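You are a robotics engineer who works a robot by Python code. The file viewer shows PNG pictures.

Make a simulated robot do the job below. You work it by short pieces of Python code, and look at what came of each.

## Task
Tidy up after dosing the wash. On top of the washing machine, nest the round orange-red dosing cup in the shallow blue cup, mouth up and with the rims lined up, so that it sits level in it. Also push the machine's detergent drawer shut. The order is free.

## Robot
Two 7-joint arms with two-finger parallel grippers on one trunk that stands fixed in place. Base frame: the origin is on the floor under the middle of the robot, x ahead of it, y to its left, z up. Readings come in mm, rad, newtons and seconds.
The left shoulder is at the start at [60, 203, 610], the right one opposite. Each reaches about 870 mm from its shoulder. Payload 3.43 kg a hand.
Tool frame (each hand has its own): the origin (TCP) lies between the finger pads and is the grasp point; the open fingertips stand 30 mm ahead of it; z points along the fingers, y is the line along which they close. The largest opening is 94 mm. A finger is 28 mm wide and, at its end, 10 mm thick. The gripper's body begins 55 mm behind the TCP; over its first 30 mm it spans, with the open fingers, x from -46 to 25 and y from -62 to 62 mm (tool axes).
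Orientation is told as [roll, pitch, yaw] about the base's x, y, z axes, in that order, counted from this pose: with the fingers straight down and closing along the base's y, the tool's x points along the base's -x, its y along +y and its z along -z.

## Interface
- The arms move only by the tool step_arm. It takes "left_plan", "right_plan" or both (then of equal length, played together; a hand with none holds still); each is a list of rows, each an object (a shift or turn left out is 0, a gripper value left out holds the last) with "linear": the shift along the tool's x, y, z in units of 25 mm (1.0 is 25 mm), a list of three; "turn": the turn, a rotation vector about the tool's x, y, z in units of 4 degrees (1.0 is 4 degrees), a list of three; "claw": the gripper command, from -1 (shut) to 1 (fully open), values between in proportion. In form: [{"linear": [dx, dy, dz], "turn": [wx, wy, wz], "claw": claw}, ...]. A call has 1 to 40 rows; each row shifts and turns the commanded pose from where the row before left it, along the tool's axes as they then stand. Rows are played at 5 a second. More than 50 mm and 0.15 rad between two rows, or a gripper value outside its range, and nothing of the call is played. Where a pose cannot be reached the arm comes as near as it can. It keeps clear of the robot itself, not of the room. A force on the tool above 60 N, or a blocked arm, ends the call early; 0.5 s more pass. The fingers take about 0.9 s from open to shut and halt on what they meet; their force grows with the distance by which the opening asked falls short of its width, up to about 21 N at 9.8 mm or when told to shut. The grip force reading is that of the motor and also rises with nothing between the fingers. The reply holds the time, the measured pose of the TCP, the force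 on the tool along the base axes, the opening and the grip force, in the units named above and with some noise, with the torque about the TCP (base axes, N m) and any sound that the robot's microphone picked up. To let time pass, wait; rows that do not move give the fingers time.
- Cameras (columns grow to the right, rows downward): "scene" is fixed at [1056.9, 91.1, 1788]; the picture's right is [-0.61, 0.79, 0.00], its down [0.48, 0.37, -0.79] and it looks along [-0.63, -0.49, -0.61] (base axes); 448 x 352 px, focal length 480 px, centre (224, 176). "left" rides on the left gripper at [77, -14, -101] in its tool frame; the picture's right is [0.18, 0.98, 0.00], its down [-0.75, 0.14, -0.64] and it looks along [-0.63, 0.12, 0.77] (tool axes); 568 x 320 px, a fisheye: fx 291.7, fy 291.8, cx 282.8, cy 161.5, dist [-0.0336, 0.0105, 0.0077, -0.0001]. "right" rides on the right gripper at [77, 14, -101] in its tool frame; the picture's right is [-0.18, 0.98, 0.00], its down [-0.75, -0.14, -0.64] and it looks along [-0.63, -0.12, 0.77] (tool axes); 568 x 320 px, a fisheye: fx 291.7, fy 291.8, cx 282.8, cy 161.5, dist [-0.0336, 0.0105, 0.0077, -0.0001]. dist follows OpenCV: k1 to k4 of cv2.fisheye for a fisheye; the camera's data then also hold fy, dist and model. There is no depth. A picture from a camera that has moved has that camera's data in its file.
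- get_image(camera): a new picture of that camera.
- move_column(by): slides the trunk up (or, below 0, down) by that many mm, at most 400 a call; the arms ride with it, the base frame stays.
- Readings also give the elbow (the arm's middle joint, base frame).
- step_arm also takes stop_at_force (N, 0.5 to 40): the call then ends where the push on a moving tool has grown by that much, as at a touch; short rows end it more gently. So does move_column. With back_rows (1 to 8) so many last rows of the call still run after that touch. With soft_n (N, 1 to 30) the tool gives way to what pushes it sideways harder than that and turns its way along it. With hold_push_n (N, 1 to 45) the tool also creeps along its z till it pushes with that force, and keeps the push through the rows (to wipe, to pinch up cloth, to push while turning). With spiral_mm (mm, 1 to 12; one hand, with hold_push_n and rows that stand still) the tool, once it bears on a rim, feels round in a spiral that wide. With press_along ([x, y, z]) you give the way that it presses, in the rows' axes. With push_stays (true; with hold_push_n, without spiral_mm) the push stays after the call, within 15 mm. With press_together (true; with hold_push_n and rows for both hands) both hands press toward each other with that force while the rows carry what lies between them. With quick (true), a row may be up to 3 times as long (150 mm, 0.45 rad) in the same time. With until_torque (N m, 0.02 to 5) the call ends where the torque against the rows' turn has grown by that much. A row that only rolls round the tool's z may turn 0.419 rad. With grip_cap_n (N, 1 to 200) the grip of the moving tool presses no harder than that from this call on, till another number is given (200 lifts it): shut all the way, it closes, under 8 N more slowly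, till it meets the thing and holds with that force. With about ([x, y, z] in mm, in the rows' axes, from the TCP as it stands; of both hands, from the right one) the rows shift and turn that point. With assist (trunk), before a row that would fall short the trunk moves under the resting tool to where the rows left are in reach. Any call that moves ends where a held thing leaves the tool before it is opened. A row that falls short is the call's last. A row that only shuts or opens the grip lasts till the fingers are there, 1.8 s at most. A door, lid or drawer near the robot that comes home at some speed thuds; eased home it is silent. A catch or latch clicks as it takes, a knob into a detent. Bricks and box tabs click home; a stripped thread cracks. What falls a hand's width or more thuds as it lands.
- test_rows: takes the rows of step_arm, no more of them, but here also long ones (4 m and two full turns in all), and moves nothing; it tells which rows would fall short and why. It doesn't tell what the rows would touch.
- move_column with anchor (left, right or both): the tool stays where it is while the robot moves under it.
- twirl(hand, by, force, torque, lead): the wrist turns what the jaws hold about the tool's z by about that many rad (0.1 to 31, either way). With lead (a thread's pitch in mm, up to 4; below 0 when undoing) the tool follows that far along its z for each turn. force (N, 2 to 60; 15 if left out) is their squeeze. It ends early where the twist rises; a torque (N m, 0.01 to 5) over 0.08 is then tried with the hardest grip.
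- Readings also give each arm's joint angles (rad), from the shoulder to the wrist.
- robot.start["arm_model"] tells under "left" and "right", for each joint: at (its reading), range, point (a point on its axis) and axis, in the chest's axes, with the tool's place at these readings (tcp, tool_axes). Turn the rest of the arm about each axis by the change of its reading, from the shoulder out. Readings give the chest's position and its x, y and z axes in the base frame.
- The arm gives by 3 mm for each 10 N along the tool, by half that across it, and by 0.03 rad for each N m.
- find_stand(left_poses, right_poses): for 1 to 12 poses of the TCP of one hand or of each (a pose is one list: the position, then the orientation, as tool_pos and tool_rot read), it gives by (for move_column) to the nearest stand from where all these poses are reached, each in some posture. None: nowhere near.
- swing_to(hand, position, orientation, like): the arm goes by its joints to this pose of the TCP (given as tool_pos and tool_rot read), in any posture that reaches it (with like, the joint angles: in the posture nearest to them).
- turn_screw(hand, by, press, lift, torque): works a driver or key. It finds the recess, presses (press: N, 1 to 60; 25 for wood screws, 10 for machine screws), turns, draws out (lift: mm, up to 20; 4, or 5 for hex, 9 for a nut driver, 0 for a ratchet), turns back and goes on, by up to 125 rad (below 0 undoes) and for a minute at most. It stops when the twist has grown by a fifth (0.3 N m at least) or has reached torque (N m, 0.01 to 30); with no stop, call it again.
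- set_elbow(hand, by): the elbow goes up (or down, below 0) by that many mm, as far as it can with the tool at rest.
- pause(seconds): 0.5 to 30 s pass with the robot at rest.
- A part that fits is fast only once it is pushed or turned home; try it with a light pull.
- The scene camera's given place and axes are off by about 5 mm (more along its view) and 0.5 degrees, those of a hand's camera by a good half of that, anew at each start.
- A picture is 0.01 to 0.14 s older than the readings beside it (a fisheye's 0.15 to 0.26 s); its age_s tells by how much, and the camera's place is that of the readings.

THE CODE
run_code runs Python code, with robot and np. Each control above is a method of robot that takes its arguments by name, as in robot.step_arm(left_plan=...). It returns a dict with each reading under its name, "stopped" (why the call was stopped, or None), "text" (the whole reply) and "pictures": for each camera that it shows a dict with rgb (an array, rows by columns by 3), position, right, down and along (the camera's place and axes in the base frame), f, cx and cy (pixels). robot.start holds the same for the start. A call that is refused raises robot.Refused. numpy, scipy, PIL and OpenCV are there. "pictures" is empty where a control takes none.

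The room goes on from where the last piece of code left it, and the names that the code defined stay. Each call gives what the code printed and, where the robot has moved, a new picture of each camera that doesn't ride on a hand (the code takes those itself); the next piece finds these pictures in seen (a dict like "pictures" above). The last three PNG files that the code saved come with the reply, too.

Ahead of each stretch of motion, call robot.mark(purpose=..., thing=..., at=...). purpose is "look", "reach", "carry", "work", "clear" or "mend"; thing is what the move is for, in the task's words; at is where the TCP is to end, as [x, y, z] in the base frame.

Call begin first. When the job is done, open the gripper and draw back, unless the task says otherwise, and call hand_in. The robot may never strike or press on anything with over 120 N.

Request:
begin()

```text
The code runs in /workdir/runs/start0.
t: 0.0
left_tool_pos: [424.1, 202.9, 885.8]
left_tool_rot: [-0.001, 0.001, 0.001]
left_force: [-0.4, 0.2, 0.3]
left_torque: [-0.02, -0.01, -0.02]
left_opening: 94.0
left_grip_force: 0.1
left_joint angles: [-0.524, 0.202, -0.129, 1.086, -0.323, 1.974, 0.286]
left_elbow: [152.2, 271.6, 936.0]
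right_tool_pos: [424.1, -202.2, 856.9]
right_tool_rot: [0.0, 0.002, 0.001]
right_force: [-0.1, 0.4, 0.1]
right_torque: [0.0, -0.04, 0.0]
right_opening: 94.0
right_grip_force: 0.0
right_joint angles: [-0.38, 0.157, 0.03, 1.234, -0.342, 1.878, 0.326]
right_elbow: [141.8, -284.0, 936.3]
trunk travel left (down, up): [-165.0, 85.0]
chest position: [1.5, -0.9, 609.0]
chest axes: [[1.0, 0.0, -0.0019], [0.0, 1.0, 0.0001], [0.0019, -0.0001, 1.0]]
at 0 s; pictures: scene
```

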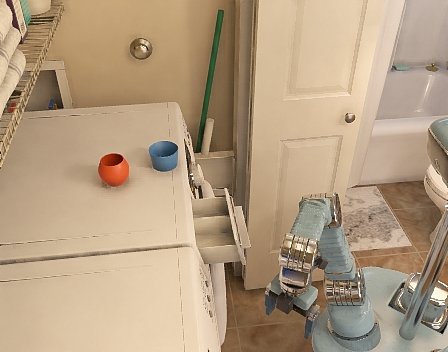

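```python
import cv2, json
from PIL import Image
print(robot.start.keys())
print(robot.start['arm_model'])
pics={}
for c in ['scene','left','right']:
    r=robot.get_image(camera=c)
    p=r['pictures'][c]; pics[c]=p
    print(c,{k:v for k,v in p.items() if k!='rgb'})
    im=Image.fromarray(p['rgb']); s=3 if c=='scene' else 2
    im.resize((im.width*s,im.height*s),Image.LANCZOS).save(f'{c}0.png')
print(r['text'])
```

```text
dict_keys(['stopped', 'text', 't', 'left_tool_pos', 'left_tool_rot', 'left_force', 'left_torque', 'left_opening', 'left_grip_force', 'left_joint angles', 'left_elbow', 'right_tool_pos', 'right_tool_rot', 'right_force', 'right_torque', 'right_opening', 'right_grip_force', 'right_joint angles', 'right_elbow', 'trunk travel left (down, up)', 'chest position', 'chest axes', 'pictures', 'arm_model'])
{'left': {'at': [-0.52395, 0.20316, -0.12863, 1.08525, -0.32306, 1.97362, 0.28623], 'range': [[-2.25147, 2.25147], [-1.46608, 2.05949], [-2.56563, 2.56563], [0.03491, 2.56563], [-2.86234, 2.86234], [-2.00713, 2.00713], [-3.00197, 3.00197]], 'point': [[59.1, 147.3, -150.9], [58.8, 202.9, 1.2], [76.6, 227.7, 99.5], [151.2, 270.2, 326.8], [230.7, 258.9, 398.7], [420.6, 202.9, 483.7], [420.8, 202.9, 413.7]], 'axis': [[-0.0018, 0.343, 0.9394], [0.5009, 0.8134, -0.296], [-0.1729, -0.2411, -0.955], [0.388, 0.8745, -0.291], [-0.8814, 0.2597, -0.3947], [0.2823, 0.9593, 0.0007], [-0.003, 0.0002, 1.0]], 'slides': [False, False, False, False, False, False, False], 'tcp': [421.2, 202.9, 278.7], 'tool_axes': [[-1.0, 0.0, -0.003], [0.0, 1.0, -0.0002], [0.003, -0.0002, -1.0]]}, 'right': {'at': [-0.38083, 0.15621, 0.02967, 1.23395, -0.34139, 1.8778, 0.32707], 'range': [[-2.25147, 2.25147], [-1.46608, 2.05949], [-2.56563, 2.56563], [0.03491, 2.56563], [-2.86234, 2.86234], [-2.00713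, 2.00713], [-3.00197, 3.00197]], 'point': [[59.1, -147.3, -150.9], [58.8, -202.8, 1.2], [73.5, -232.1, 98.8], [140.8, -284.9, 326.2], [226.2, -268.7, 389.9], [420.5, -202.8, 455.6], [420.7, -202.8, 385.6]], 'axis': [[0.0018, 0.3428, -0.9394], [-0.3724, 0.8721, 0.3176], [0.1426, -0.2843, 0.9481], [-0.3995, 0.8598, 0.318], [0.9019, 0.3063, 0.3048], [-0.3213, 0.947, -0.0009], [0.0029, 0.0, -1.0]], 'slides': [False, False, False, False, False, False, False], 'tcp': [421.1, -202.8, 250.6], 'tool_axes': [[-1.0, 0.0, -0.0029], [0.0, 1.0, 0.0], [0.0029, 0.0, -1.0]]}}
scene {'position': array([1056.9,   91.1, 1788. ]), 'right': array([-0.6142,  0.7891,  0.    ]), 'down': array([ 0.4801,  0.3737, -0.7936]), 'along': array([-0.6263, -0.4874, -0.6084]), 'f': 480.2, 'cx': 224.0, 'cy': 176.0, 'age_s': 0.075}
left {'position': array([349. , 189.9, 987. ]), 'right': array([-1.871e-01,  9.823e-01, -8.000e-04]), 'down': array([0.7544, 0.1442, 0.6404]), 'along': array([ 0.6293,  0.1192, -0.768 ]), 'f': 291.7, 'cx': 282.8, 'cy': 161.5, 'fy': 291.8, 'dist': array([-0.0336,  0.0105,  0.0077, -0.0001]), 'model': 'fisheye', 'age_s': 0.225}
right {'position': array([ 346.4, -188.9,  957.6]), 'right': array([0.1825, 0.9832, 0.0016]), 'down': array([ 0.7538, -0.1409,  0.6417]), 'along': array([ 0.6313, -0.1159, -0.7668]), 'f': 291.7, 'cx': 282.8, 'cy': 161.5, 'fy': 291.8, 'dist': array([-0.0336,  0.0105,  0.0077, -0.0001]), 'model': 'fisheye', 'age_s': 0.228}
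taken
at 0 s; pictures: scene0.png, left0.png, right0.png
```

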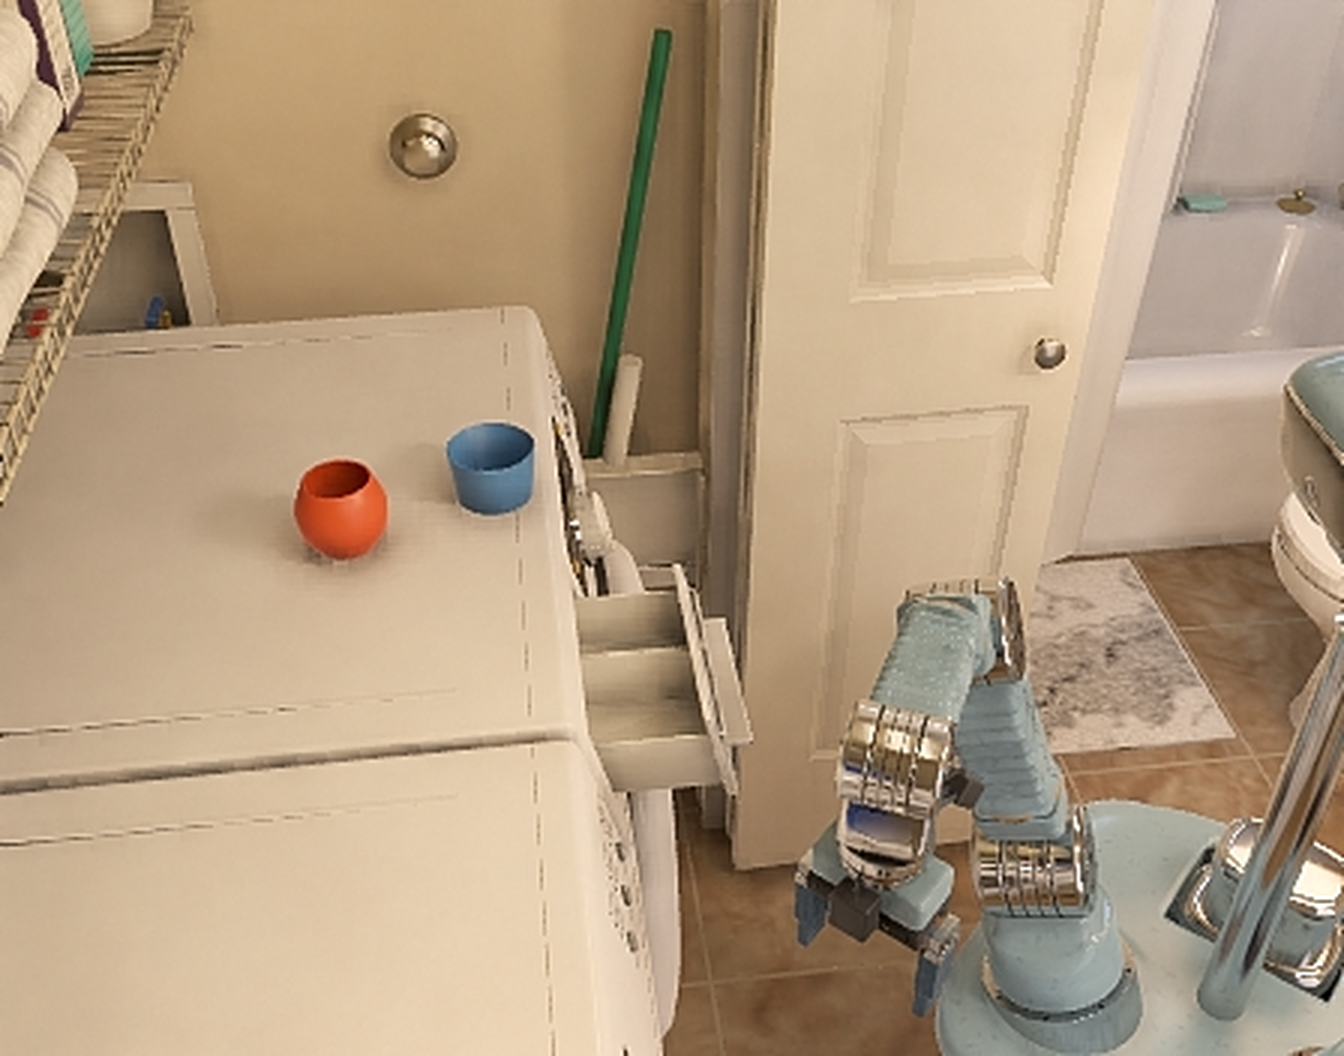

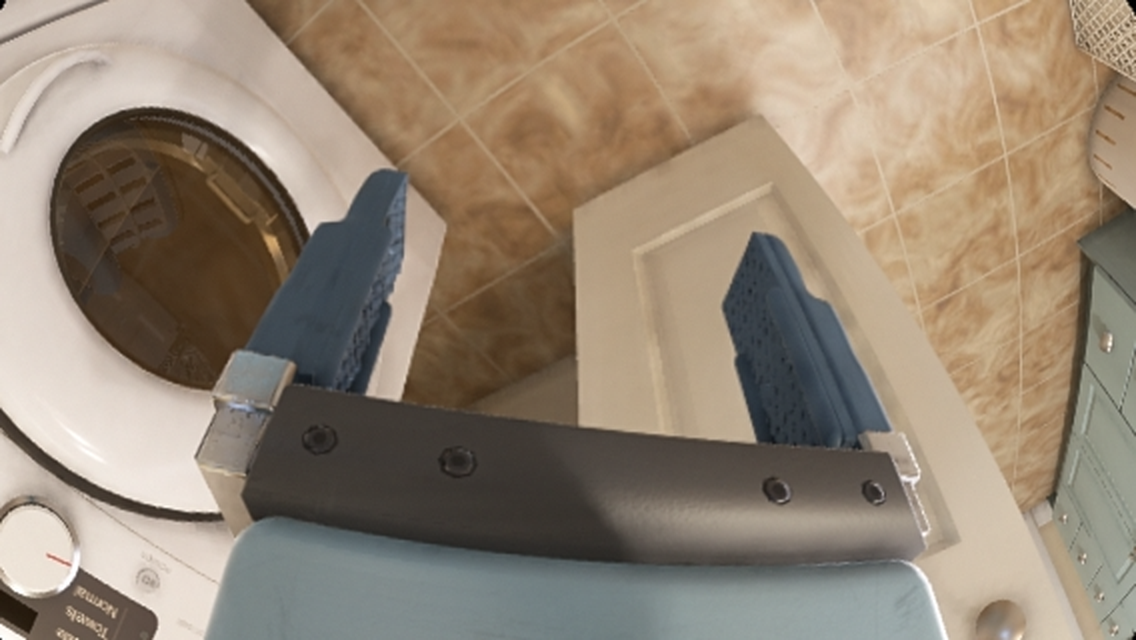

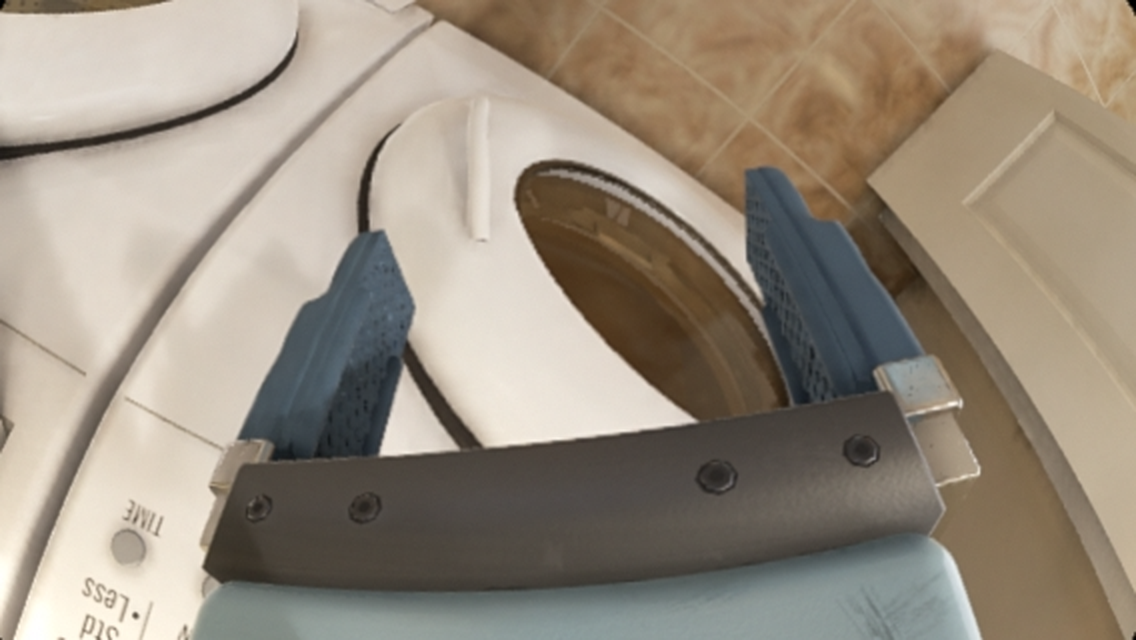

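```python
from scipy.spatial.transform import Rotation as Rot
def ray(p,u,v):
    if p.get('model')=='fisheye':
        K=np.array([[p['f'],0,p['cx']],[0,p['fy'],p['cy']],[0,0,1.]])
        xd=(u-p['cx'])/p['f']; yd=(v-p['cy'])/p['fy']; td=np.hypot(xd,yd); k=p['dist']
        th=td
        for _ in range(30):
            th=td/(1+k[0]*th**2+k[1]*th**4+k[2]*th**6+k[3]*th**8)
        s=np.sin(th)/max(td,1e-9)
        c=np.array([xd*s,yd*s,np.cos(th)])
    else:
        c=np.array([(u-p['cx'])/p['f'],(v-p['cy'])/p['f'],1.])
    d=c[0]*np.array(p['right'])+c[1]*np.array(p['down'])+c[2]*np.array(p['along'])
    return d/np.linalg.norm(d)
def proj(p,X):
    X=np.atleast_2d(X)-np.array(p['position'])
    x=X@np.array(p['right']);y=X@np.array(p['down']);z=X@np.array(p['along'])
    if p.get('model')=='fisheye':
        r=np.hypot(x,y); th=np.arctan2(r,z); k=p['dist']
        td=th*(1+k[0]*th**2+k[1]*th**4+k[2]*th**6+k[3]*th**8)
        return np.stack([p['cx']+p['f']*td*x/np.maximum(r,1e-9),p['cy']+p['fy']*td*y/np.maximum(r,1e-9)],1)
    return np.stack([p['cx']+p['f']*x/z,p['cy']+p['f']*y/z],1)
def onz(p,u,v,z):
    d=ray(p,u,v);o=np.array(p['position']);return o+d*(z-o[2])/d[2]
def tri(obs):
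    A=np.zeros((3,3));b=np.zeros(3)
    for p,u,v in obs:
        d=ray(p,u,v);M=np.eye(3)-np.outer(d,d);A+=M;b+=M@np.array(p['position'])
    X=np.linalg.solve(A,b)
    return X,[np.linalg.norm(np.cross(X-np.array(p['position']),ray(p,u,v))) for p,u,v in obs]
def crop(p,x0,y0,x1,y1,s,name,pts=None):
    im=cv2.resize(np.ascontiguousarray(p['rgb'][y0:y1,x0:x1]),None,fx=s,fy=s,interpolation=cv2.INTER_CUBIC)
    if pts is not None:
        for u,v in pts:
            cv2.circle(im,(int(round((u-x0+0.5)*s)),int(round((v-y0+0.5)*s))),1,(0,255,0),-1)
    Image.fromarray(im).save(name)
np.set_printoptions(precision=3,suppress=True)
L,R,S=pics['left'],pics['right'],pics['scene']
print('floor edge L',onz(L,125,0,0),onz(L,222,111,0))
print('floor edge R',onz(R,218,9,0),onz(R,300,52,0),onz(R,370,104,0))
# average multiple scene frames
fr=[robot.get_image(camera='scene')['pictures']['scene']['rgb'].astype(float) for _ in range(8)]
S=dict(S); S['rgb']=np.mean(fr,0).round().astype(np.uint8)
crop(S,85,125,195,200,10,'a.png')
crop(S,165,140,275,290,7,'b.png')
```

```text
floor edge L [ 526.455 -350.416    0.   ] [948.081  59.057   0.   ]
floor edge R [ 460.79  -422.793    0.   ] [ 668.846 -187.768    0.   ] [913.729  47.345   0.   ]
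at 0 s; pictures: a.png, b.png
```

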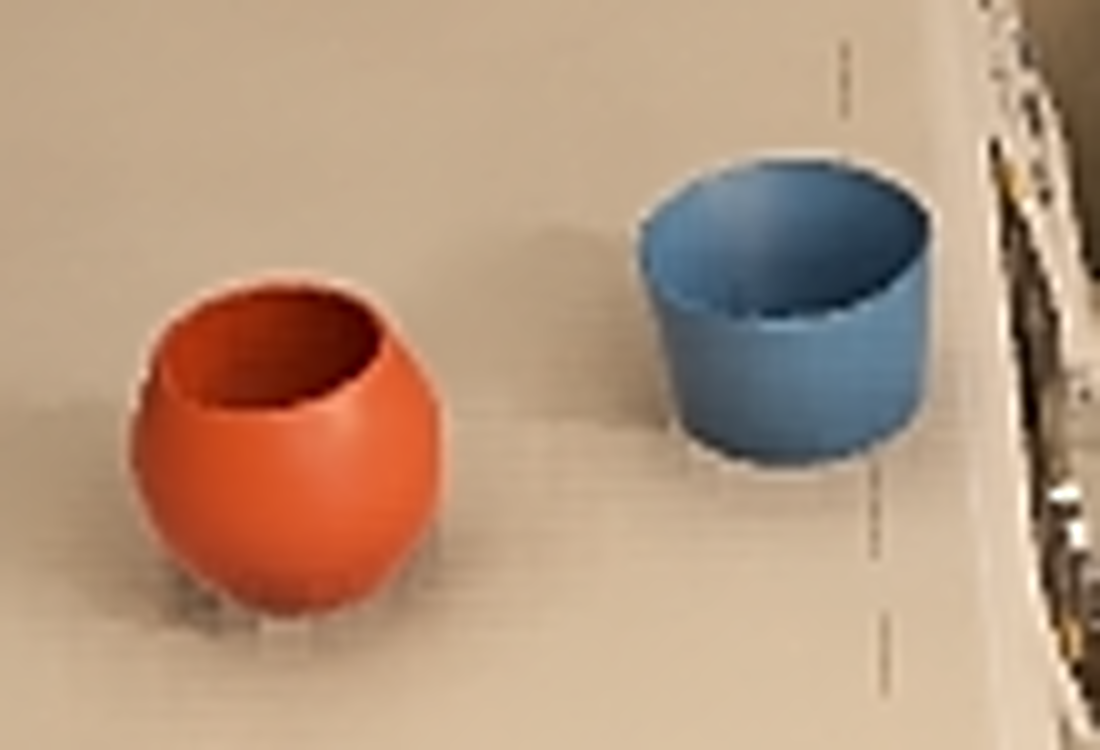

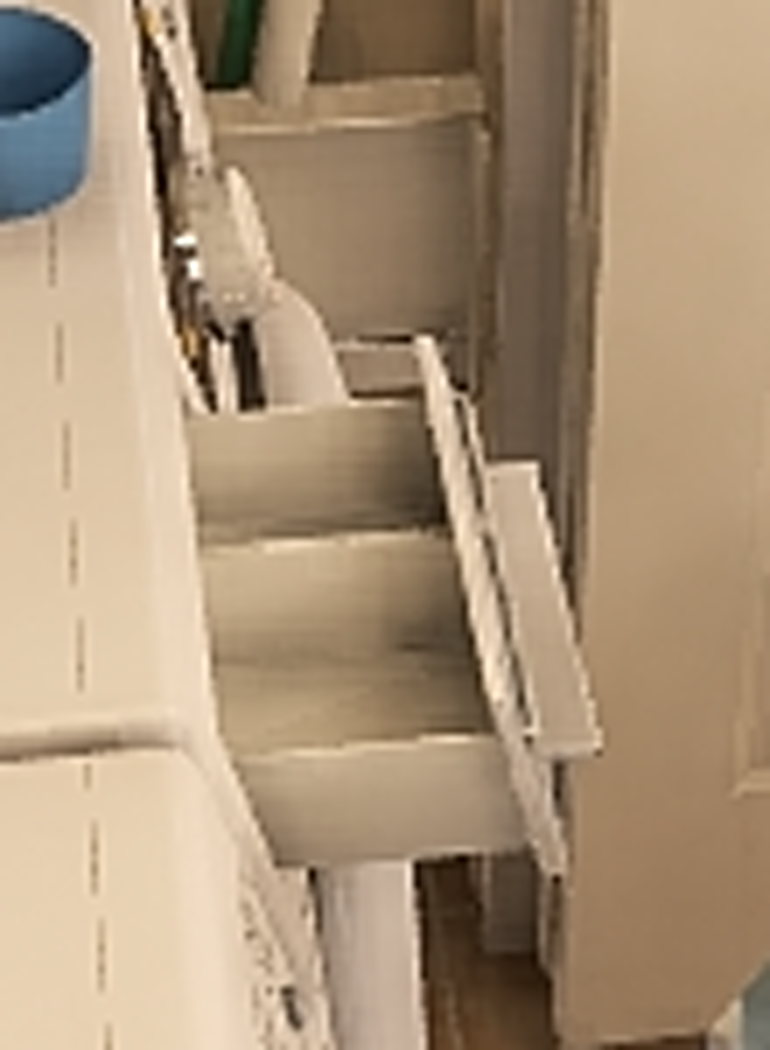

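```python
a=onz(S,0,263.5,950);b=onz(S,185,245,950);print(a,b,np.degrees(np.arctan2(*(b-a)[1::-1])))
a=onz(S,168,104,950);b=onz(S,183,344,950);print(a,b,np.degrees(np.arctan2(*(b-a)[1::-1])))
a=onz(S,25,118,950);b=onz(S,140,109.5,950);print(a,b,np.degrees(np.arctan2(*(b-a)[1::-1])))
ang=np.radians(44.5)
U=np.array([np.cos(ang),np.sin(ang),0]);N=np.array([-np.sin(ang),np.cos(ang),0]);Z=np.array([0,0,1.])
def m(X): return np.array([X@U,X@N,X[2]])
def onpl(p,u,v,n,c):
    d=ray(p,u,v);o=np.array(p['position']);return o+d*(c-o@n)/(d@n)
g=m(onz(R,218,9,0));print('gap',g, m(onz(L,222,111,0)))
print('gap top',m(onpl(S,185,245,U,g[0])),m(onpl(S,0,263.5,U,g[0])))
print('far top',m(onpl(S,170,102,U,g[0]-690)))
for z in [850,900,950,1000]:
    print(z,'corner near',m(onz(S,193,244,z)),'far',m(onz(S,178,102,z)),'red',onz(S,114,180,z),'blue',onz(S,164.5,164,z))
```

```text
[ 776.11  -785.175  950.   ] [ 468.295 -486.322  950.   ] 135.8464080527882
[ -16.106 -996.969  950.   ] [ 673.015 -309.941  950.   ] 44.91282853557219
[  354.259 -1314.238   950.   ] [   72.907 -1047.282   950.   ] 136.50396395615854
gap [  32.32  -624.529    0.   ] [ 717.612 -622.396    0.   ]
gap top [  32.32  -675.136  989.815] [   32.32  -1088.713   979.936]
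far top [-657.68  -691.616  986.14 ]
850 corner near [-106.511 -653.29   850.   ] far [-904.471 -662.366  850.   ] red [ 322.367 -923.215  850.   ] blue [ 160.933 -856.375  850.   ]
900 corner near [ -57.247 -654.49   900.   ] far [-812.672 -663.083  900.   ] red [ 361.521 -869.147  900.   ] blue [ 208.692 -805.87   900.   ]
950 corner near [  -7.982 -655.691  950.   ] far [-720.872 -663.8    950.   ] red [ 400.675 -815.079  950.   ] blue [ 256.452 -755.365  950.   ]
1000 corner near [  41.282 -656.892 1000.   ] far [-629.073 -664.517 1000.   ] red [ 439.829 -761.011 1000.   ] blue [ 304.211 -704.86  1000.   ]
at 0 s; pictures: none, as the robot has not moved
```

```python
ang=np.radians(45.2)
U=np.array([np.cos(ang),np.sin(ang),0]);N=np.array([-np.sin(ang),np.cos(ang),0])
def M(u,n,z): return u*U+n*N+z*Z
from scipy.optimize import least_squares
from scipy.spatial import ConvexHull
def contour(p,box,kind,s=8):
    x0,y0,x1,y1=box
    im=p['rgb'][y0:y1,x0:x1].astype(np.float32)
    r,g,b=im[...,0],im[...,1],im[...,2]
    f=(r-1.6*g) if kind=='red' else (b-r)
    f=cv2.resize(f,None,fx=s,fy=s,interpolation=cv2.INTER_CUBIC)
    cs,_=cv2.findContours((f>0).astype(np.uint8),cv2.RETR_EXTERNAL,cv2.CHAIN_APPROX_NONE)
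    c=max(cs,key=cv2.contourArea)[:,0,:].astype(float)
    return (c+0.5)/s-0.5+[x0,y0]
cr=contour(S,(90,145,140,195),'red');cb=contour(S,(140,135,182,180),'blue')
def hull_dist(P,pts):
    h=ConvexHull(P);return (pts@h.equations[:,:2].T+h.equations[:,2]).max(1)
th=np.linspace(0,2*np.pi,90,endpoint=False)
def ring(x,y,z,r): return np.stack([x+r*np.cos(th),y+r*np.sin(th),np.full_like(th,z)],1)
def redprof(r0,rm,r1,H,hm):
    h=np.linspace(0,H,25)
    r=np.where(h<hm,rm-(rm-r0)*((hm-h)/hm)**2,rm-(rm-r1)*((h-hm)/(H-hm))**2)
    return h,r
ZT=985
def fr_(q):
    h,r=redprof(*q[2:]);P=np.vstack([ring(q[0],q[1],ZT+a,b) for a,b in zip(h,r)])
    return hull_dist(proj(S,P),cr[::5])
s1=least_squares(fr_,[428,-777,20,40,29,80,42]);print(s1.x,np.std(s1.fun))
def fb_(q):
    P=np.vstack([ring(q[0],q[1],ZT,q[2]),ring(q[0],q[1],ZT+q[4],q[3])])
    return hull_dist(proj(S,P),cb[::5])
s2=least_squares(fb_,[290,-720,35,40,50]);print(s2.x,np.std(s2.fun))
q=s1.x;w=s2.x
crop(S,85,125,195,200,10,'a.png',np.vstack([cr[::5],cb[::5],proj(S,ring(q[0],q[1],ZT+q[5],q[4])),proj(S,ring(w[0],w[1],ZT+w[4],w[3]))]))
print(m(np.r_[q[:2],ZT]),m(np.r_[w[:2],ZT]))
for nm,(u,v) in dict(nearwall_top=(236,245),nearwall_bot=(239.5,261),farwall_top=(225.2,196.6),panel_far=(225.2,188.2),panel_nearbot=(244,264),h1=(241,205.7),h2=(250.2,246.6)).items():
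    print(nm,[m(onz(S,u,v,z)).round(0) for z in (880,920,960)])
```

```text
[ 426.214 -774.394   26.211   40.225   29.34    69.183   33.3  ] 0.15802001162028154
[ 288.406 -720.607   33.205   39.681   51.783] 0.27782769571286176
[-249.163 -848.094  985.   ] [-308.101 -712.408  985.   ]
nearwall_top [array([ -67., -542.,  880.]), array([ -28., -548.,  920.]), array([  10., -554.,  960.])]
nearwall_bot [array([ -11., -541.,  880.]), array([  26., -547.,  920.]), array([  62., -554.,  960.])]
farwall_top [array([-266., -544.,  880.]), array([-219., -550.,  920.]), array([-171., -557.,  960.])]
panel_far [array([-305., -539.,  880.]), array([-256., -546.,  920.]), array([-207., -552.,  960.])]
panel_nearbot [array([   1., -531.,  880.]), array([  36., -538.,  920.]), array([  72., -545.,  960.])]
h1 [array([-220., -504.,  880.]), array([-175., -512.,  920.]), array([-129., -520.,  960.])]
h2 [array([ -57., -506.,  880.]), array([ -18., -514.,  920.]), array([  20., -522.,  960.])]
at 0 s; pictures: a.png
```

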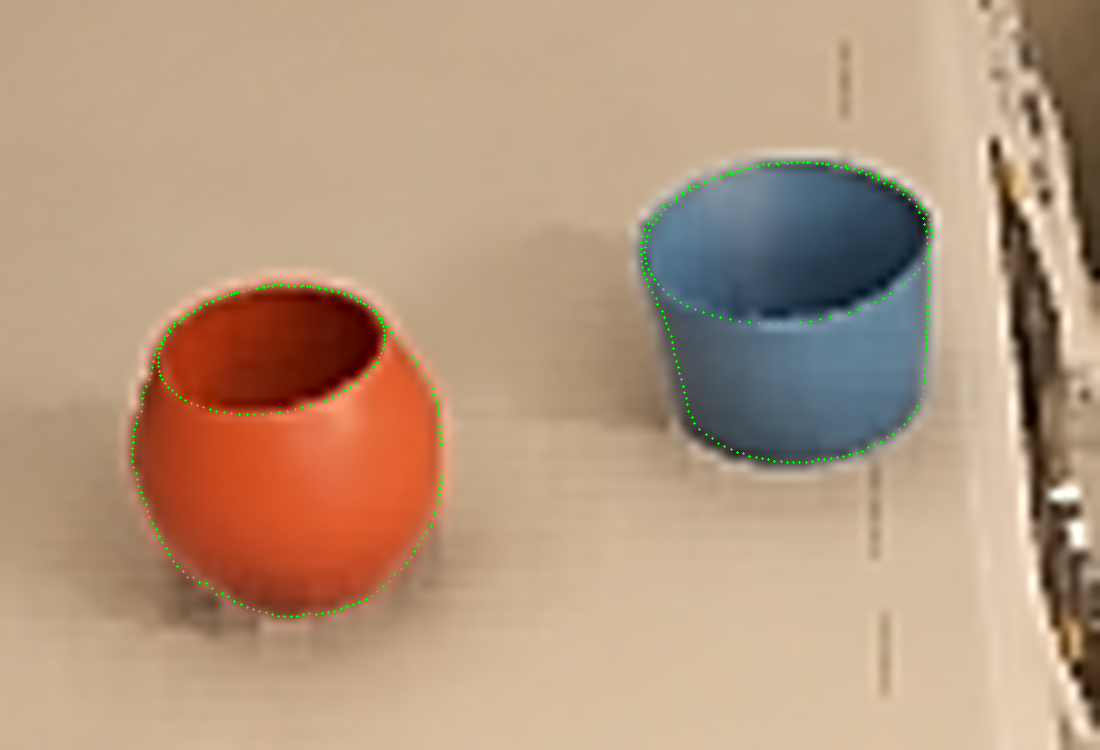

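```python
from scipy.spatial.transform import Slerp
R0=np.diag([-1.,1,-1])
def rpy2R(r): return Rot.from_euler('xyz',r).as_matrix()@R0
def R2rpy(Rm): return Rot.from_matrix(Rm@R0).as_euler('xyz')
def ori(az,pd):
    az=np.radians(az);pd=np.radians(pd)
    h=np.array([np.cos(az),np.sin(az),0])
    z=h*np.cos(pd)-Z*np.sin(pd); x=h*np.sin(pd)+Z*np.cos(pd)
    return np.stack([x,np.cross(z,x),z],1)
def rows_from(p,Rm,poses,claws=None):
    rows=[]
    for i,(p2,R2) in enumerate(poses):
        r={'linear':(Rm.T@(p2-p)/25).tolist(),'turn':(np.degrees(Rot.from_matrix(Rm.T@R2).as_rotvec())/4).tolist()}
        if claws is not None and claws[i] is not None: r['claw']=float(claws[i])
        rows.append(r);p,Rm=p2,R2
    return rows
def pose(st): return np.array(st['right_tool_pos'],float),rpy2R(st['right_tool_rot'])
def ease(n,a=0.2):
    t=(np.arange(n)+0.5)/n; v=np.minimum(1,np.minimum(t,1-t)/a); s=np.cumsum(v);return s/s[-1]
st=robot.start
for pd in (0,10,15,20,25):
    ps=[list(np.r_[426,-774,1025,R2rpy(ori(-55,pd))]),list(np.r_[400,-765,1090,R2rpy(ori(-55,pd))]),list(np.r_[288,-720,1090,R2rpy(ori(-60,pd))])]
    try: print(pd,robot.find_stand(right_poses=[[float(x) for x in p] for p in ps])['text'])
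    except Exception as e: print(pd,e)
p0,Ra=pose(st)
for pd in (30,45):
    p1=M(-105,-440,935-80);Rb=ori(-44.8,pd)
    sl=Slerp([0,1],Rot.from_matrix([Ra,Rb]))
    s=ease(24)
    poses=[(p0+(p1-p0)*t,sl(t).as_matrix()) for t in s]
    print(pd,robot.test_rows(right_plan=rows_from(p0,Ra,poses))['text'])
```

```text
solution.py:74: UserWarning: Gimbal lock detected. Setting third angle to zero since it is not possible to uniquely determine all angles.
0 by: None
10 by: None
15 by: None
20 by: None
25 by: None
30 every row is in reach
45 every row is in reach
at 0 s; pictures: scene
```

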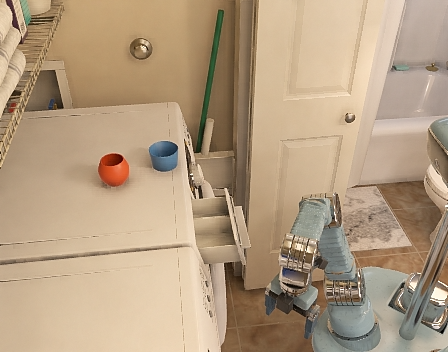

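```python
am=robot.start['arm_model']['right']
AT=np.array(am['at']);PT=np.array(am['point']);AX=np.array(am['axis']);AX/=np.linalg.norm(AX,axis=1)[:,None];RG=np.array(am['range'])
def fk(q,chest):
    Rm=np.eye(3);t=np.zeros(3);pts=[]
    for i in range(7):
        pts.append(Rm@PT[i]+t+chest)
        Ri=Rot.from_rotvec(AX[i]*(q[i]-AT[i])).as_matrix()
        t=t+Rm@(PT[i]-Ri@PT[i]);Rm=Rm@Ri
    return Rm@np.array(am['tcp'])+t+chest,Rm@np.array(am['tool_axes']).T,np.array(pts)
def ik(p,Rm,q0,chest,w=0.3):
    def f(q):
        a,B,_=fk(q,chest);return np.r_[a-p,300*Rot.from_matrix(B.T@Rm).as_rotvec(),w*(q-q0)]
    s=least_squares(f,np.clip(q0,RG[:,0]+.02,RG[:,1]-.02),bounds=(RG[:,0]+.01,RG[:,1]-.01));return s.x,np.linalg.norm(s.fun[:6])
ch=np.array(st['chest position'])
print(np.linalg.norm(PT[3]-PT[1]),np.linalg.norm(PT[5]-PT[3]))
for pd in (5,10,15,20,25,30):
    q,e=ik(np.array([426,-774,1025.]),ori(-55,pd),np.array([.8,.8,0,.6,-1,.5,-2.]),ch+[0,0,85]);print(pd,q,e,fk(q,ch+[0,0,85])[2][[3,5]].round(), m(fk(q,ch+[0,0,85])[2][3]))
for P,az in (([426,-774,1025],-55),([288,-720,1090],-60),([288,-720,1050],-60),([250,-400,930],-45)):
  for pd in (5,15,25):
    print(P,pd,robot.find_stand(right_poses=[[float(x) for x in np.r_[P,R2rpy(ori(az,pd))]]])['text'], robot.find_stand(right_poses=[[float(x) for x in np.r_[P,R2rpy(ori(az,pd)@np.diag([-1,-1,1.]))]]])['text'])
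```

```text
345.09333520078303 318.9308075429528
5 [ 0.858  0.089  0.059  1.192 -1.025  0.171 -2.361] 0.0010013072025606413 [[ 105. -366.  997.]
 [ 309. -607. 1043.]] [-185.641 -332.303  996.516]
10 [ 0.958  0.11   0.192  1.107 -0.705  0.306 -2.705] 0.0017309534166806014 [[ 108. -372.  993.]
 [ 310. -609. 1061.]] [-188.013 -338.348  992.837]
15 [ 0.984  0.143  0.252  1.005 -0.587  0.459 -2.847] 0.0014919470414716046 [[ 114. -379.  987.]
 [ 312. -612. 1078.]] [-188.991 -348.031  987.399]
20 [ 0.991  0.192  0.303  0.877 -0.549  0.627 -2.922] 0.001212082230228121 [[ 123. -390.  979.]
 [ 316. -616. 1095.]] [-189.402 -362.128  979.015]
25 [ 0.974  0.264  0.354  0.707 -0.558  0.815 -2.978] 0.0009574164452539687 [[ 139. -403.  966.]
 [ 319. -622. 1112.]] [-187.771 -382.617  965.771]
30 [ 1.046  0.446  0.926  0.41  -1.036  1.122 -2.992] 0.016951192335946018 [[ 169. -429.  932.]
 [ 324. -629. 1127.]] [-185.416 -422.64   932.458]
[426, -774, 1025] 5 by: None by: None
[426, -774, 1025] 15 by: None by: None
[426, -774, 1025] 25 by: None by: None
[288, -720, 1090] 5 by: 0.0 by: 0.0
[288, -720, 1090] 15 by: None by: None
[288, -720, 1090] 25 by: None by: None
[288, -720, 1050] 5 by: 0.0 by: 0.0
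[288, -720, 1050] 15 by: 0.0 by: 0.0
[288, -720, 1050] 25 by: None by: None
[250, -400, 930] 5 by: 0.0 by: 0.0
[250, -400, 930] 15 by: 0.0 by: 0.0
[250, -400, 930] 25 by: 0.0 by: 0.0
at 0 s; pictures: scene
```

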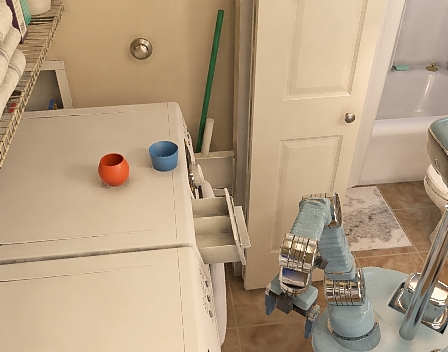

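```python
def seg(pa,Ra,pb,Rb,n,e=True):
    sl=Slerp([0,1],Rot.from_matrix([Ra,Rb]));s=ease(n) if e else np.arange(1,n+1)/n
    return [(pa+(pb-pa)*t,sl(min(t,1)).as_matrix()) for t in s]
for dz in (0,80):
  for pd in (10,15,20,25):
    o=np.array([0,0,-dz])
    W=[(p0,Ra),(M(-105,-440,935)+o,ori(-44.8,30)),(M(-105,-615,935)+o,ori(-44.8,30)),(M(-130,-560,1080)+o,ori(-50,pd)),(np.array([370,-690,1060.])+o,ori(-55,pd)),(np.array([426,-774,1025.])+o,ori(-55,pd)),(np.array([400,-760,1095.])+o,ori(-55,pd)),(np.array([288,-720,1095.])+o,ori(-60,pd))]
    print(dz,pd,robot.test_rows(right_plan=rows_from(p0,Ra,W[1:]))['text'])
    if dz==0: print('   ',robot.test_rows(right_plan=rows_from(p0,Ra,W[1:6]))['text'])
```

```text
0 10 right hand would fall short: row 1, 2, 3, 4, 5, 6, 7 (row 1: joint 1, 3 at its end (1 is at the shoulder); short by 52.0 mm and 0.471 rad; another posture of the arm reaches the last pose; with assist the robot looks for a place from which the rows are in reach)
    right hand would fall short: row 1, 2, 3, 4, 5 (row 1: joint 1, 3 at its end (1 is at the shoulder); short by 52.0 mm and 0.471 rad; another posture of the arm reaches the last pose; with assist the robot looks for a place from which the rows are in reach)
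0 15 right hand would fall short: row 1, 2, 3, 4, 5, 6, 7 (row 1: joint 1, 3 at its end (1 is at the shoulder); short by 52.0 mm and 0.471 rad; another posture of the arm reaches the last pose; with assist the robot looks for a place from which the rows are in reach)
    right hand would fall short: row 1, 2, 3, 4, 5 (row 1: joint 1, 3 at its end (1 is at the shoulder); short by 52.0 mm and 0.471 rad; the last pose is in reach with the trunk moved by 50.0 mm; with assist the robot looks for a place from which the rows are in reach)
0 20 right hand would fall short: row 1, 2, 3, 4, 5, 6, 7 (row 1: joint 1, 3 at its end (1 is at the shoulder); short by 52.0 mm and 0.471 rad; the last pose is in reach with the trunk moved by 50.0 mm; with assist the robot looks for a place from which the rows are in reach)
    right hand would fall short: row 1, 2, 3, 4, 5 (row 1: joint 1, 3 at its end (1 is at the shoulder); short by 52.0 mm and 0.471 rad; the last pose is in reach with the trunk moved by 50.0 mm; with assist the robot looks for a place from which the rows are in reach)
0 25 right hand would fall short: row 1, 2, 3, 4, 5, 6, 7 (row 1: joint 1, 3 at its end (1 is at the shoulder); short by 52.0 mm and 0.471 rad; the last pose is in reach with the trunk moved by 50.0 mm; with assist the robot looks for a place from which the rows are in reach)
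    right hand would fall short: row 1, 2, 3, 4, 5 (row 1: joint 1, 3 at its end (1 is at the shoulder); short by 52.0 mm and 0.471 rad; no clear posture reaches the last pose from here; with assist the robot looks for a place from which the rows are in reach)
80 10 every row is in reach
80 15 every row is in reach
80 20 every row is in reach
80 25 right hand would fall short: row 6 (row 6: joint 7 at its end (1 is at the shoulder); short by 39.0 mm and 0.0 rad; another posture of the arm reaches the last pose; with assist the robot looks for a place from which the rows are in reach)
at 0 s; pictures: scene
```

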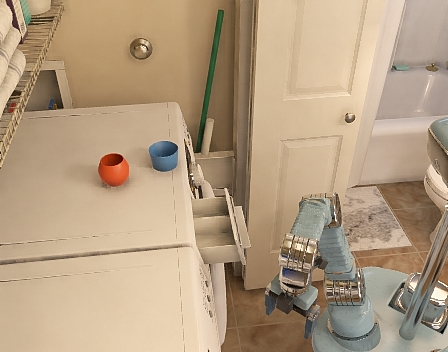

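```python
p1=M(-105,-435,950);Rb=ori(-44.8,35)
robot.mark(purpose='reach',thing='detergent drawer',at=p1.tolist())
st=robot.move_column(by=80);print(st['text'])
p0,Ra=pose(st)
poses=seg(p0,Ra,p1,Rb,24)
rows=rows_from(p0,Ra,poses,[-1]*24)
t=robot.test_rows(right_plan=rows)['text'];print(t)
if 'every row' in t:
    st=robot.step_arm(right_plan=rows);print(st['text'])
    cmd=(p1,Rb)
def snap(cam='right',name='r.png',n=4,s=2):
    ps=[robot.get_image(camera=cam)['pictures'][cam] for _ in range(n+2)][2:]
    p=dict(ps[-1]);p['rgb']=np.mean([q['rgb'].astype(float) for q in ps],0).round().astype(np.uint8)
    for k in ('position','right','down','along'): p[k]=np.mean([q[k] for q in ps],0)
    im=Image.fromarray(p['rgb']);im.resize((im.width*s,im.height*s),Image.LANCZOS).save(name);return p
R1=snap()
```

```text
t: 1.6
left_tool_pos: [424.2, 203.3, 964.6]
left_tool_rot: [-0.001, 0.001, 0.001]
left_force: [-0.8, -0.2, 0.0]
left_torque: [0.03, 0.01, -0.01]
left_opening: 94.0
left_grip_force: 0.0
left_joint angles: [-0.522, 0.202, -0.127, 1.086, -0.323, 1.974, 0.286]
left_elbow: [153.7, 268.8, 1013.6]
right_tool_pos: [425.8, -202.1, 937.2]
right_tool_rot: [0.0, 0.002, 0.001]
right_force: [0.6, 0.0, -0.2]
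right_torque: [0.02, 0.0, -0.01]
right_opening: 94.0
right_grip_force: 0.0
right_joint angles: [-0.384, 0.157, 0.026, 1.234, -0.34, 1.878, 0.326]
right_elbow: [142.7, -286.9, 1016.3]
trunk travel left (down, up): [-245.0, 5.0]
chest position: [0.9, -0.6, 689.2]
chest axes: [[1.0, 0.0, -0.002], [0.0, 1.0, 0.0], [0.002, 0.0, 1.0]]
every row is in reach
t: 7.3
left_tool_pos: [424.0, 202.8, 964.9]
left_tool_rot: [-0.001, 0.001, 0.001]
left_force: [-0.7, 0.6, -0.2]
left_torque: [0.01, -0.04, 0.02]
left_opening: 94.0
left_grip_force: 0.1
left_joint angles: [-0.522, 0.206, -0.129, 1.079, -0.323, 1.977, 0.284]
left_elbow: [152.5, 269.9, 1014.5]
right_tool_pos: [232.1, -381.8, 951.6]
right_tool_rot: [-0.005, 0.959, 2.354]
right_force: [0.1, -0.4, 0.4]
right_torque: [-0.01, -0.01, -0.02]
right_opening: 0.0
right_grip_force: 16.8
right_joint angles: [-0.648, -0.77, 0.086, 2.114, -1.182, 1.696, -2.025]
right_elbow: [-111.3, -413.9, 902.4]
right joints allow a turn about the tool's z of: [6.109, -1.047]
trunk travel left (down, up): [-245.0, 5.0]
chest position: [0.6, -0.5, 688.9]
chest axes: [[1.0, 0.0, -0.0009], [0.0, 1.0, 0.0005], [0.0009, -0.0005, 1.0]]
at 7 s; pictures: scene, r.png
```

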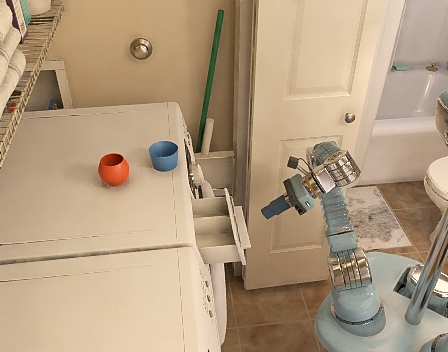

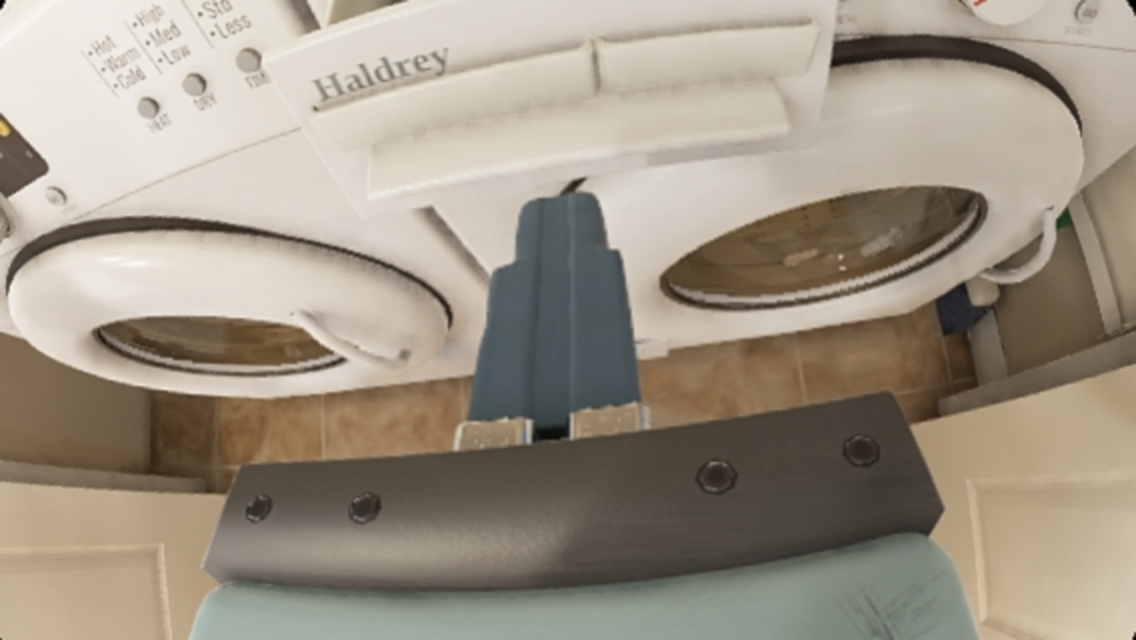

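```python
P=dict(R1);im=R1['rgb'].astype(float);P['rgb']=np.clip((im-150)*2.8,0,255).astype(np.uint8)
crop(P,120,0,440,120,5,'a.png')
S1=snap('scene','s.png')
crop(S1,180,150,330,280,8,'b.png',proj(S1,[pose(st)[0],pose(st)[0]+30*pose(st)[1][:,2]]))
for nm,a,b in [('panel near top',(131.5,27),(238.5,246)),('panel near bot',(180,109),(244,264)),('ledge near',(184,98),(250.2,246.6)),('ledge far',(395,64),(241,205.7)),('upper near',(156,57),(250.2,246.6)),('upper far',(409,12),(241,205.7))]:
    X,e=tri([(R1,*a),(S,*b)]);print(nm,m(X).round(),np.round(e,1))
for nm,a in [('pn top',(131.5,27)),('pn bot',(180,109)),('pf bot',(407,73)),('up near',(157,54)),('up far',(406,10)),('up near bot',(172,76)),('up far bot',(403,36))]:
    print(nm,m(onpl(R1,*a,N,-545)).round())
```

```text
panel near top [  -2. -548.  945.] [2.4 2.4]
panel near bot [  -9. -523.  863.] [6.9 6.9]
ledge near [ -32. -507.  902.] [4.3 4.3]
ledge far [-190. -507.  901.] [4.8 4.8]
upper near [ -17. -520.  928.] [6.8 6.8]
upper far [-187. -517.  926.] [13.6 13.6]
pn top [  -7. -545.  950.]
pn bot [  20. -545.  813.]
pf bot [-230. -545.  812.]
up near [  -8. -545.  912.]
up far [-207. -545.  911.]
up near bot [  -4. -545.  877.]
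up far bot [-211. -545.  878.]
at 7 s; pictures: a.png, s.png, b.png
```

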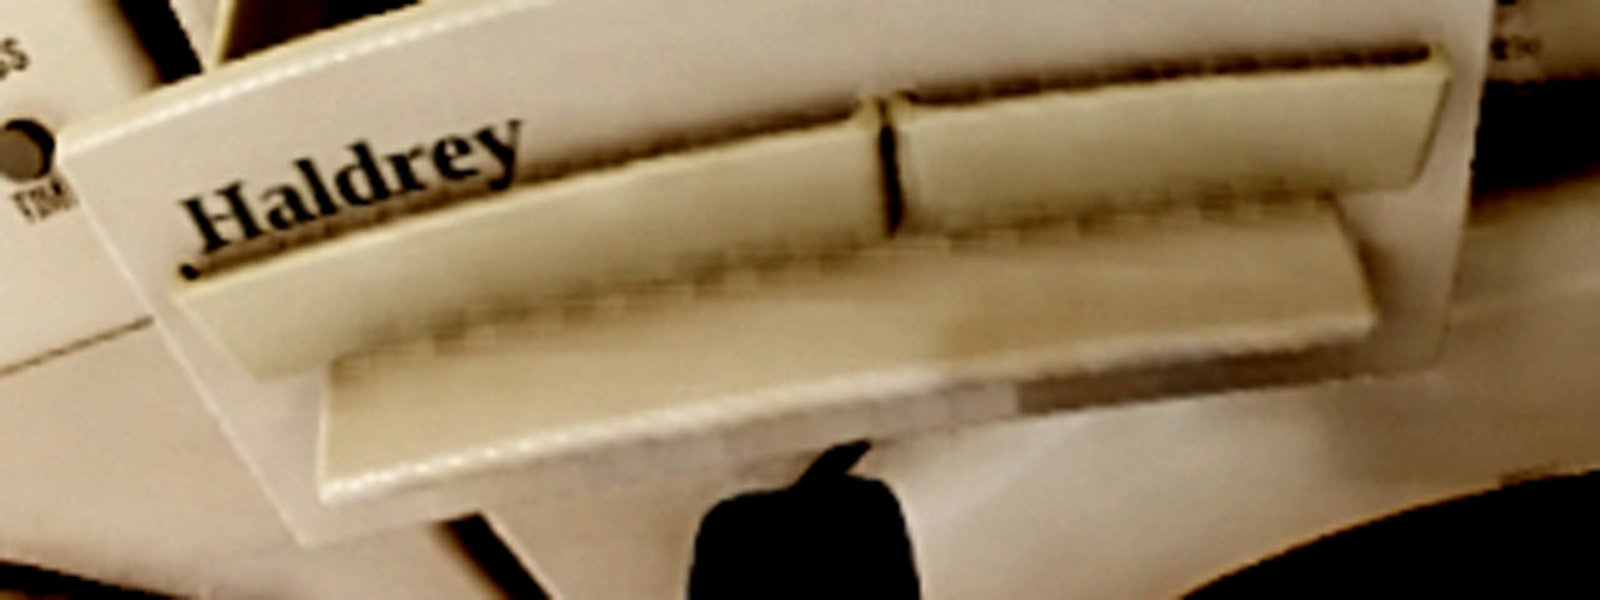

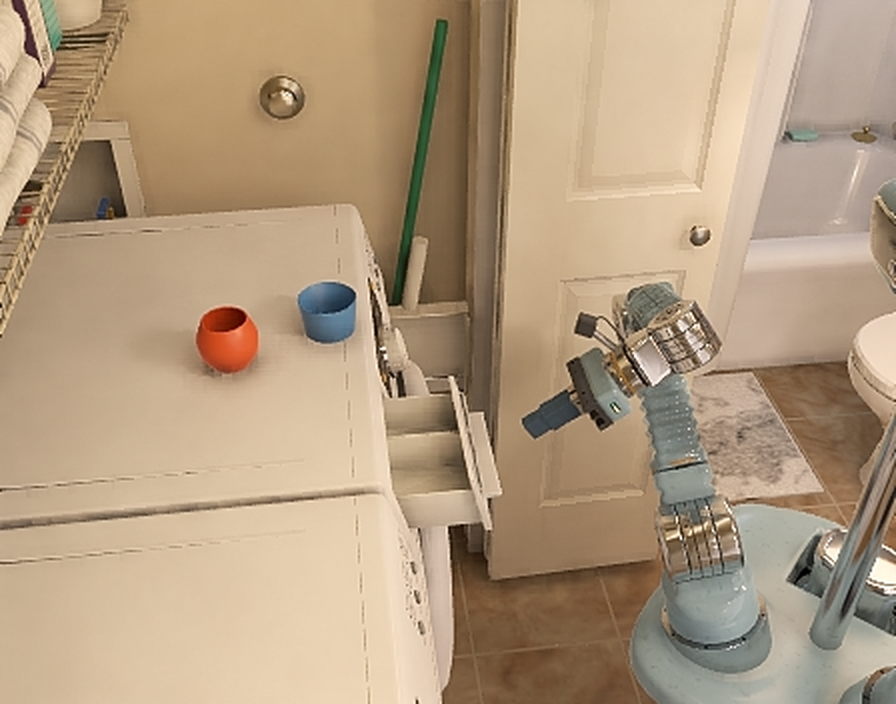

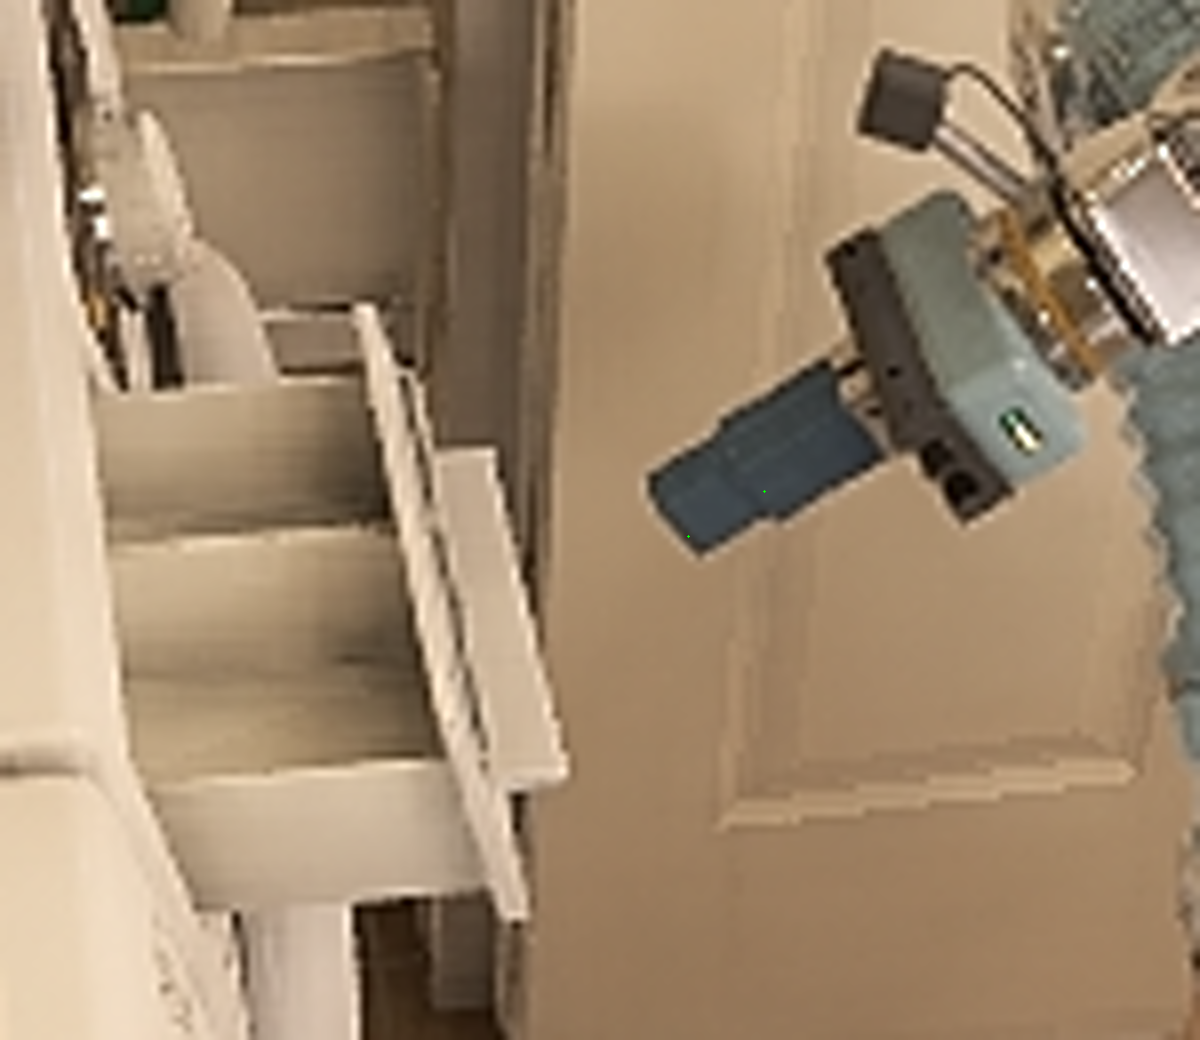

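```python
def go(p,Rm=None,n=None,claw=None,e=True,**kw):
    global cmd,st
    if Rm is None: Rm=cmd[1]
    poses=seg(cmd[0],cmd[1],p,Rm,n,e)
    rows=rows_from(cmd[0],cmd[1],poses,[claw]*n)
    st=robot.step_arm(right_plan=rows,**kw)
    cmd=(p,Rm) if st['stopped'] is None else pose(st)
    rep()
def rep():
    print('\n'.join(l for l in st['text'].split('\n') if not l.startswith(('left_','chest','trunk'))));print('  m:',m(pose(st)[0]),'stopped:',st['stopped'])
robot.mark(purpose='reach',thing='detergent drawer',at=M(-108,-495,938).tolist())
go(M(-108,-495,938),n=4)
robot.mark(purpose='work',thing='detergent drawer',at=M(-108,-610,938).tolist())
go(M(-108,-625,938),n=28,e=False,stop_at_force=18)
R2=snap()
```

```text
t: 8.6
right_tool_pos: [273.8, -425.6, 940.2]
right_tool_rot: [-0.005, 0.959, 2.356]
right_force: [0.1, 0.7, -0.1]
right_torque: [0.02, 0.01, -0.02]
right_opening: 0.0
right_grip_force: 16.7
right_joint angles: [-0.675, -0.752, -0.108, 2.094, -1.29, 1.566, -2.07]
right_elbow: [-103.8, -421.2, 904.4]
right joints allow a turn about the tool's z of: [6.109, -0.873]
  m: [-109.064 -494.173  940.2  ] stopped: None
t: 14.4
right_tool_pos: [351.6, -504.4, 941.3]
right_tool_rot: [-0.004, 0.961, 2.354]
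right_force: [-3.8, 2.5, 3.5]
right_torque: [-0.08, -0.03, -0.05]
right_opening: 0.0
right_grip_force: 16.3
right_joint angles: [-0.73, -0.614, -0.435, 1.89, -1.389, 1.328, -2.189]
right_elbow: [-55.8, -423.8, 929.3]
right joints allow a turn about the tool's z of: [6.283, -0.698]
heard: click
stopped in row 26 (right hand): the force on the tool changed by as much as was asked; the commanded pose now lies on the row's line, as far along as the tool got
  m: [-110.158 -604.903  941.3  ] stopped: stopped in row 26 (right hand): the force on the tool changed by as much as was asked; the commanded pose now lies on the row's line, as far along as the tool got
at 14 s; pictures: scene, r.png
```

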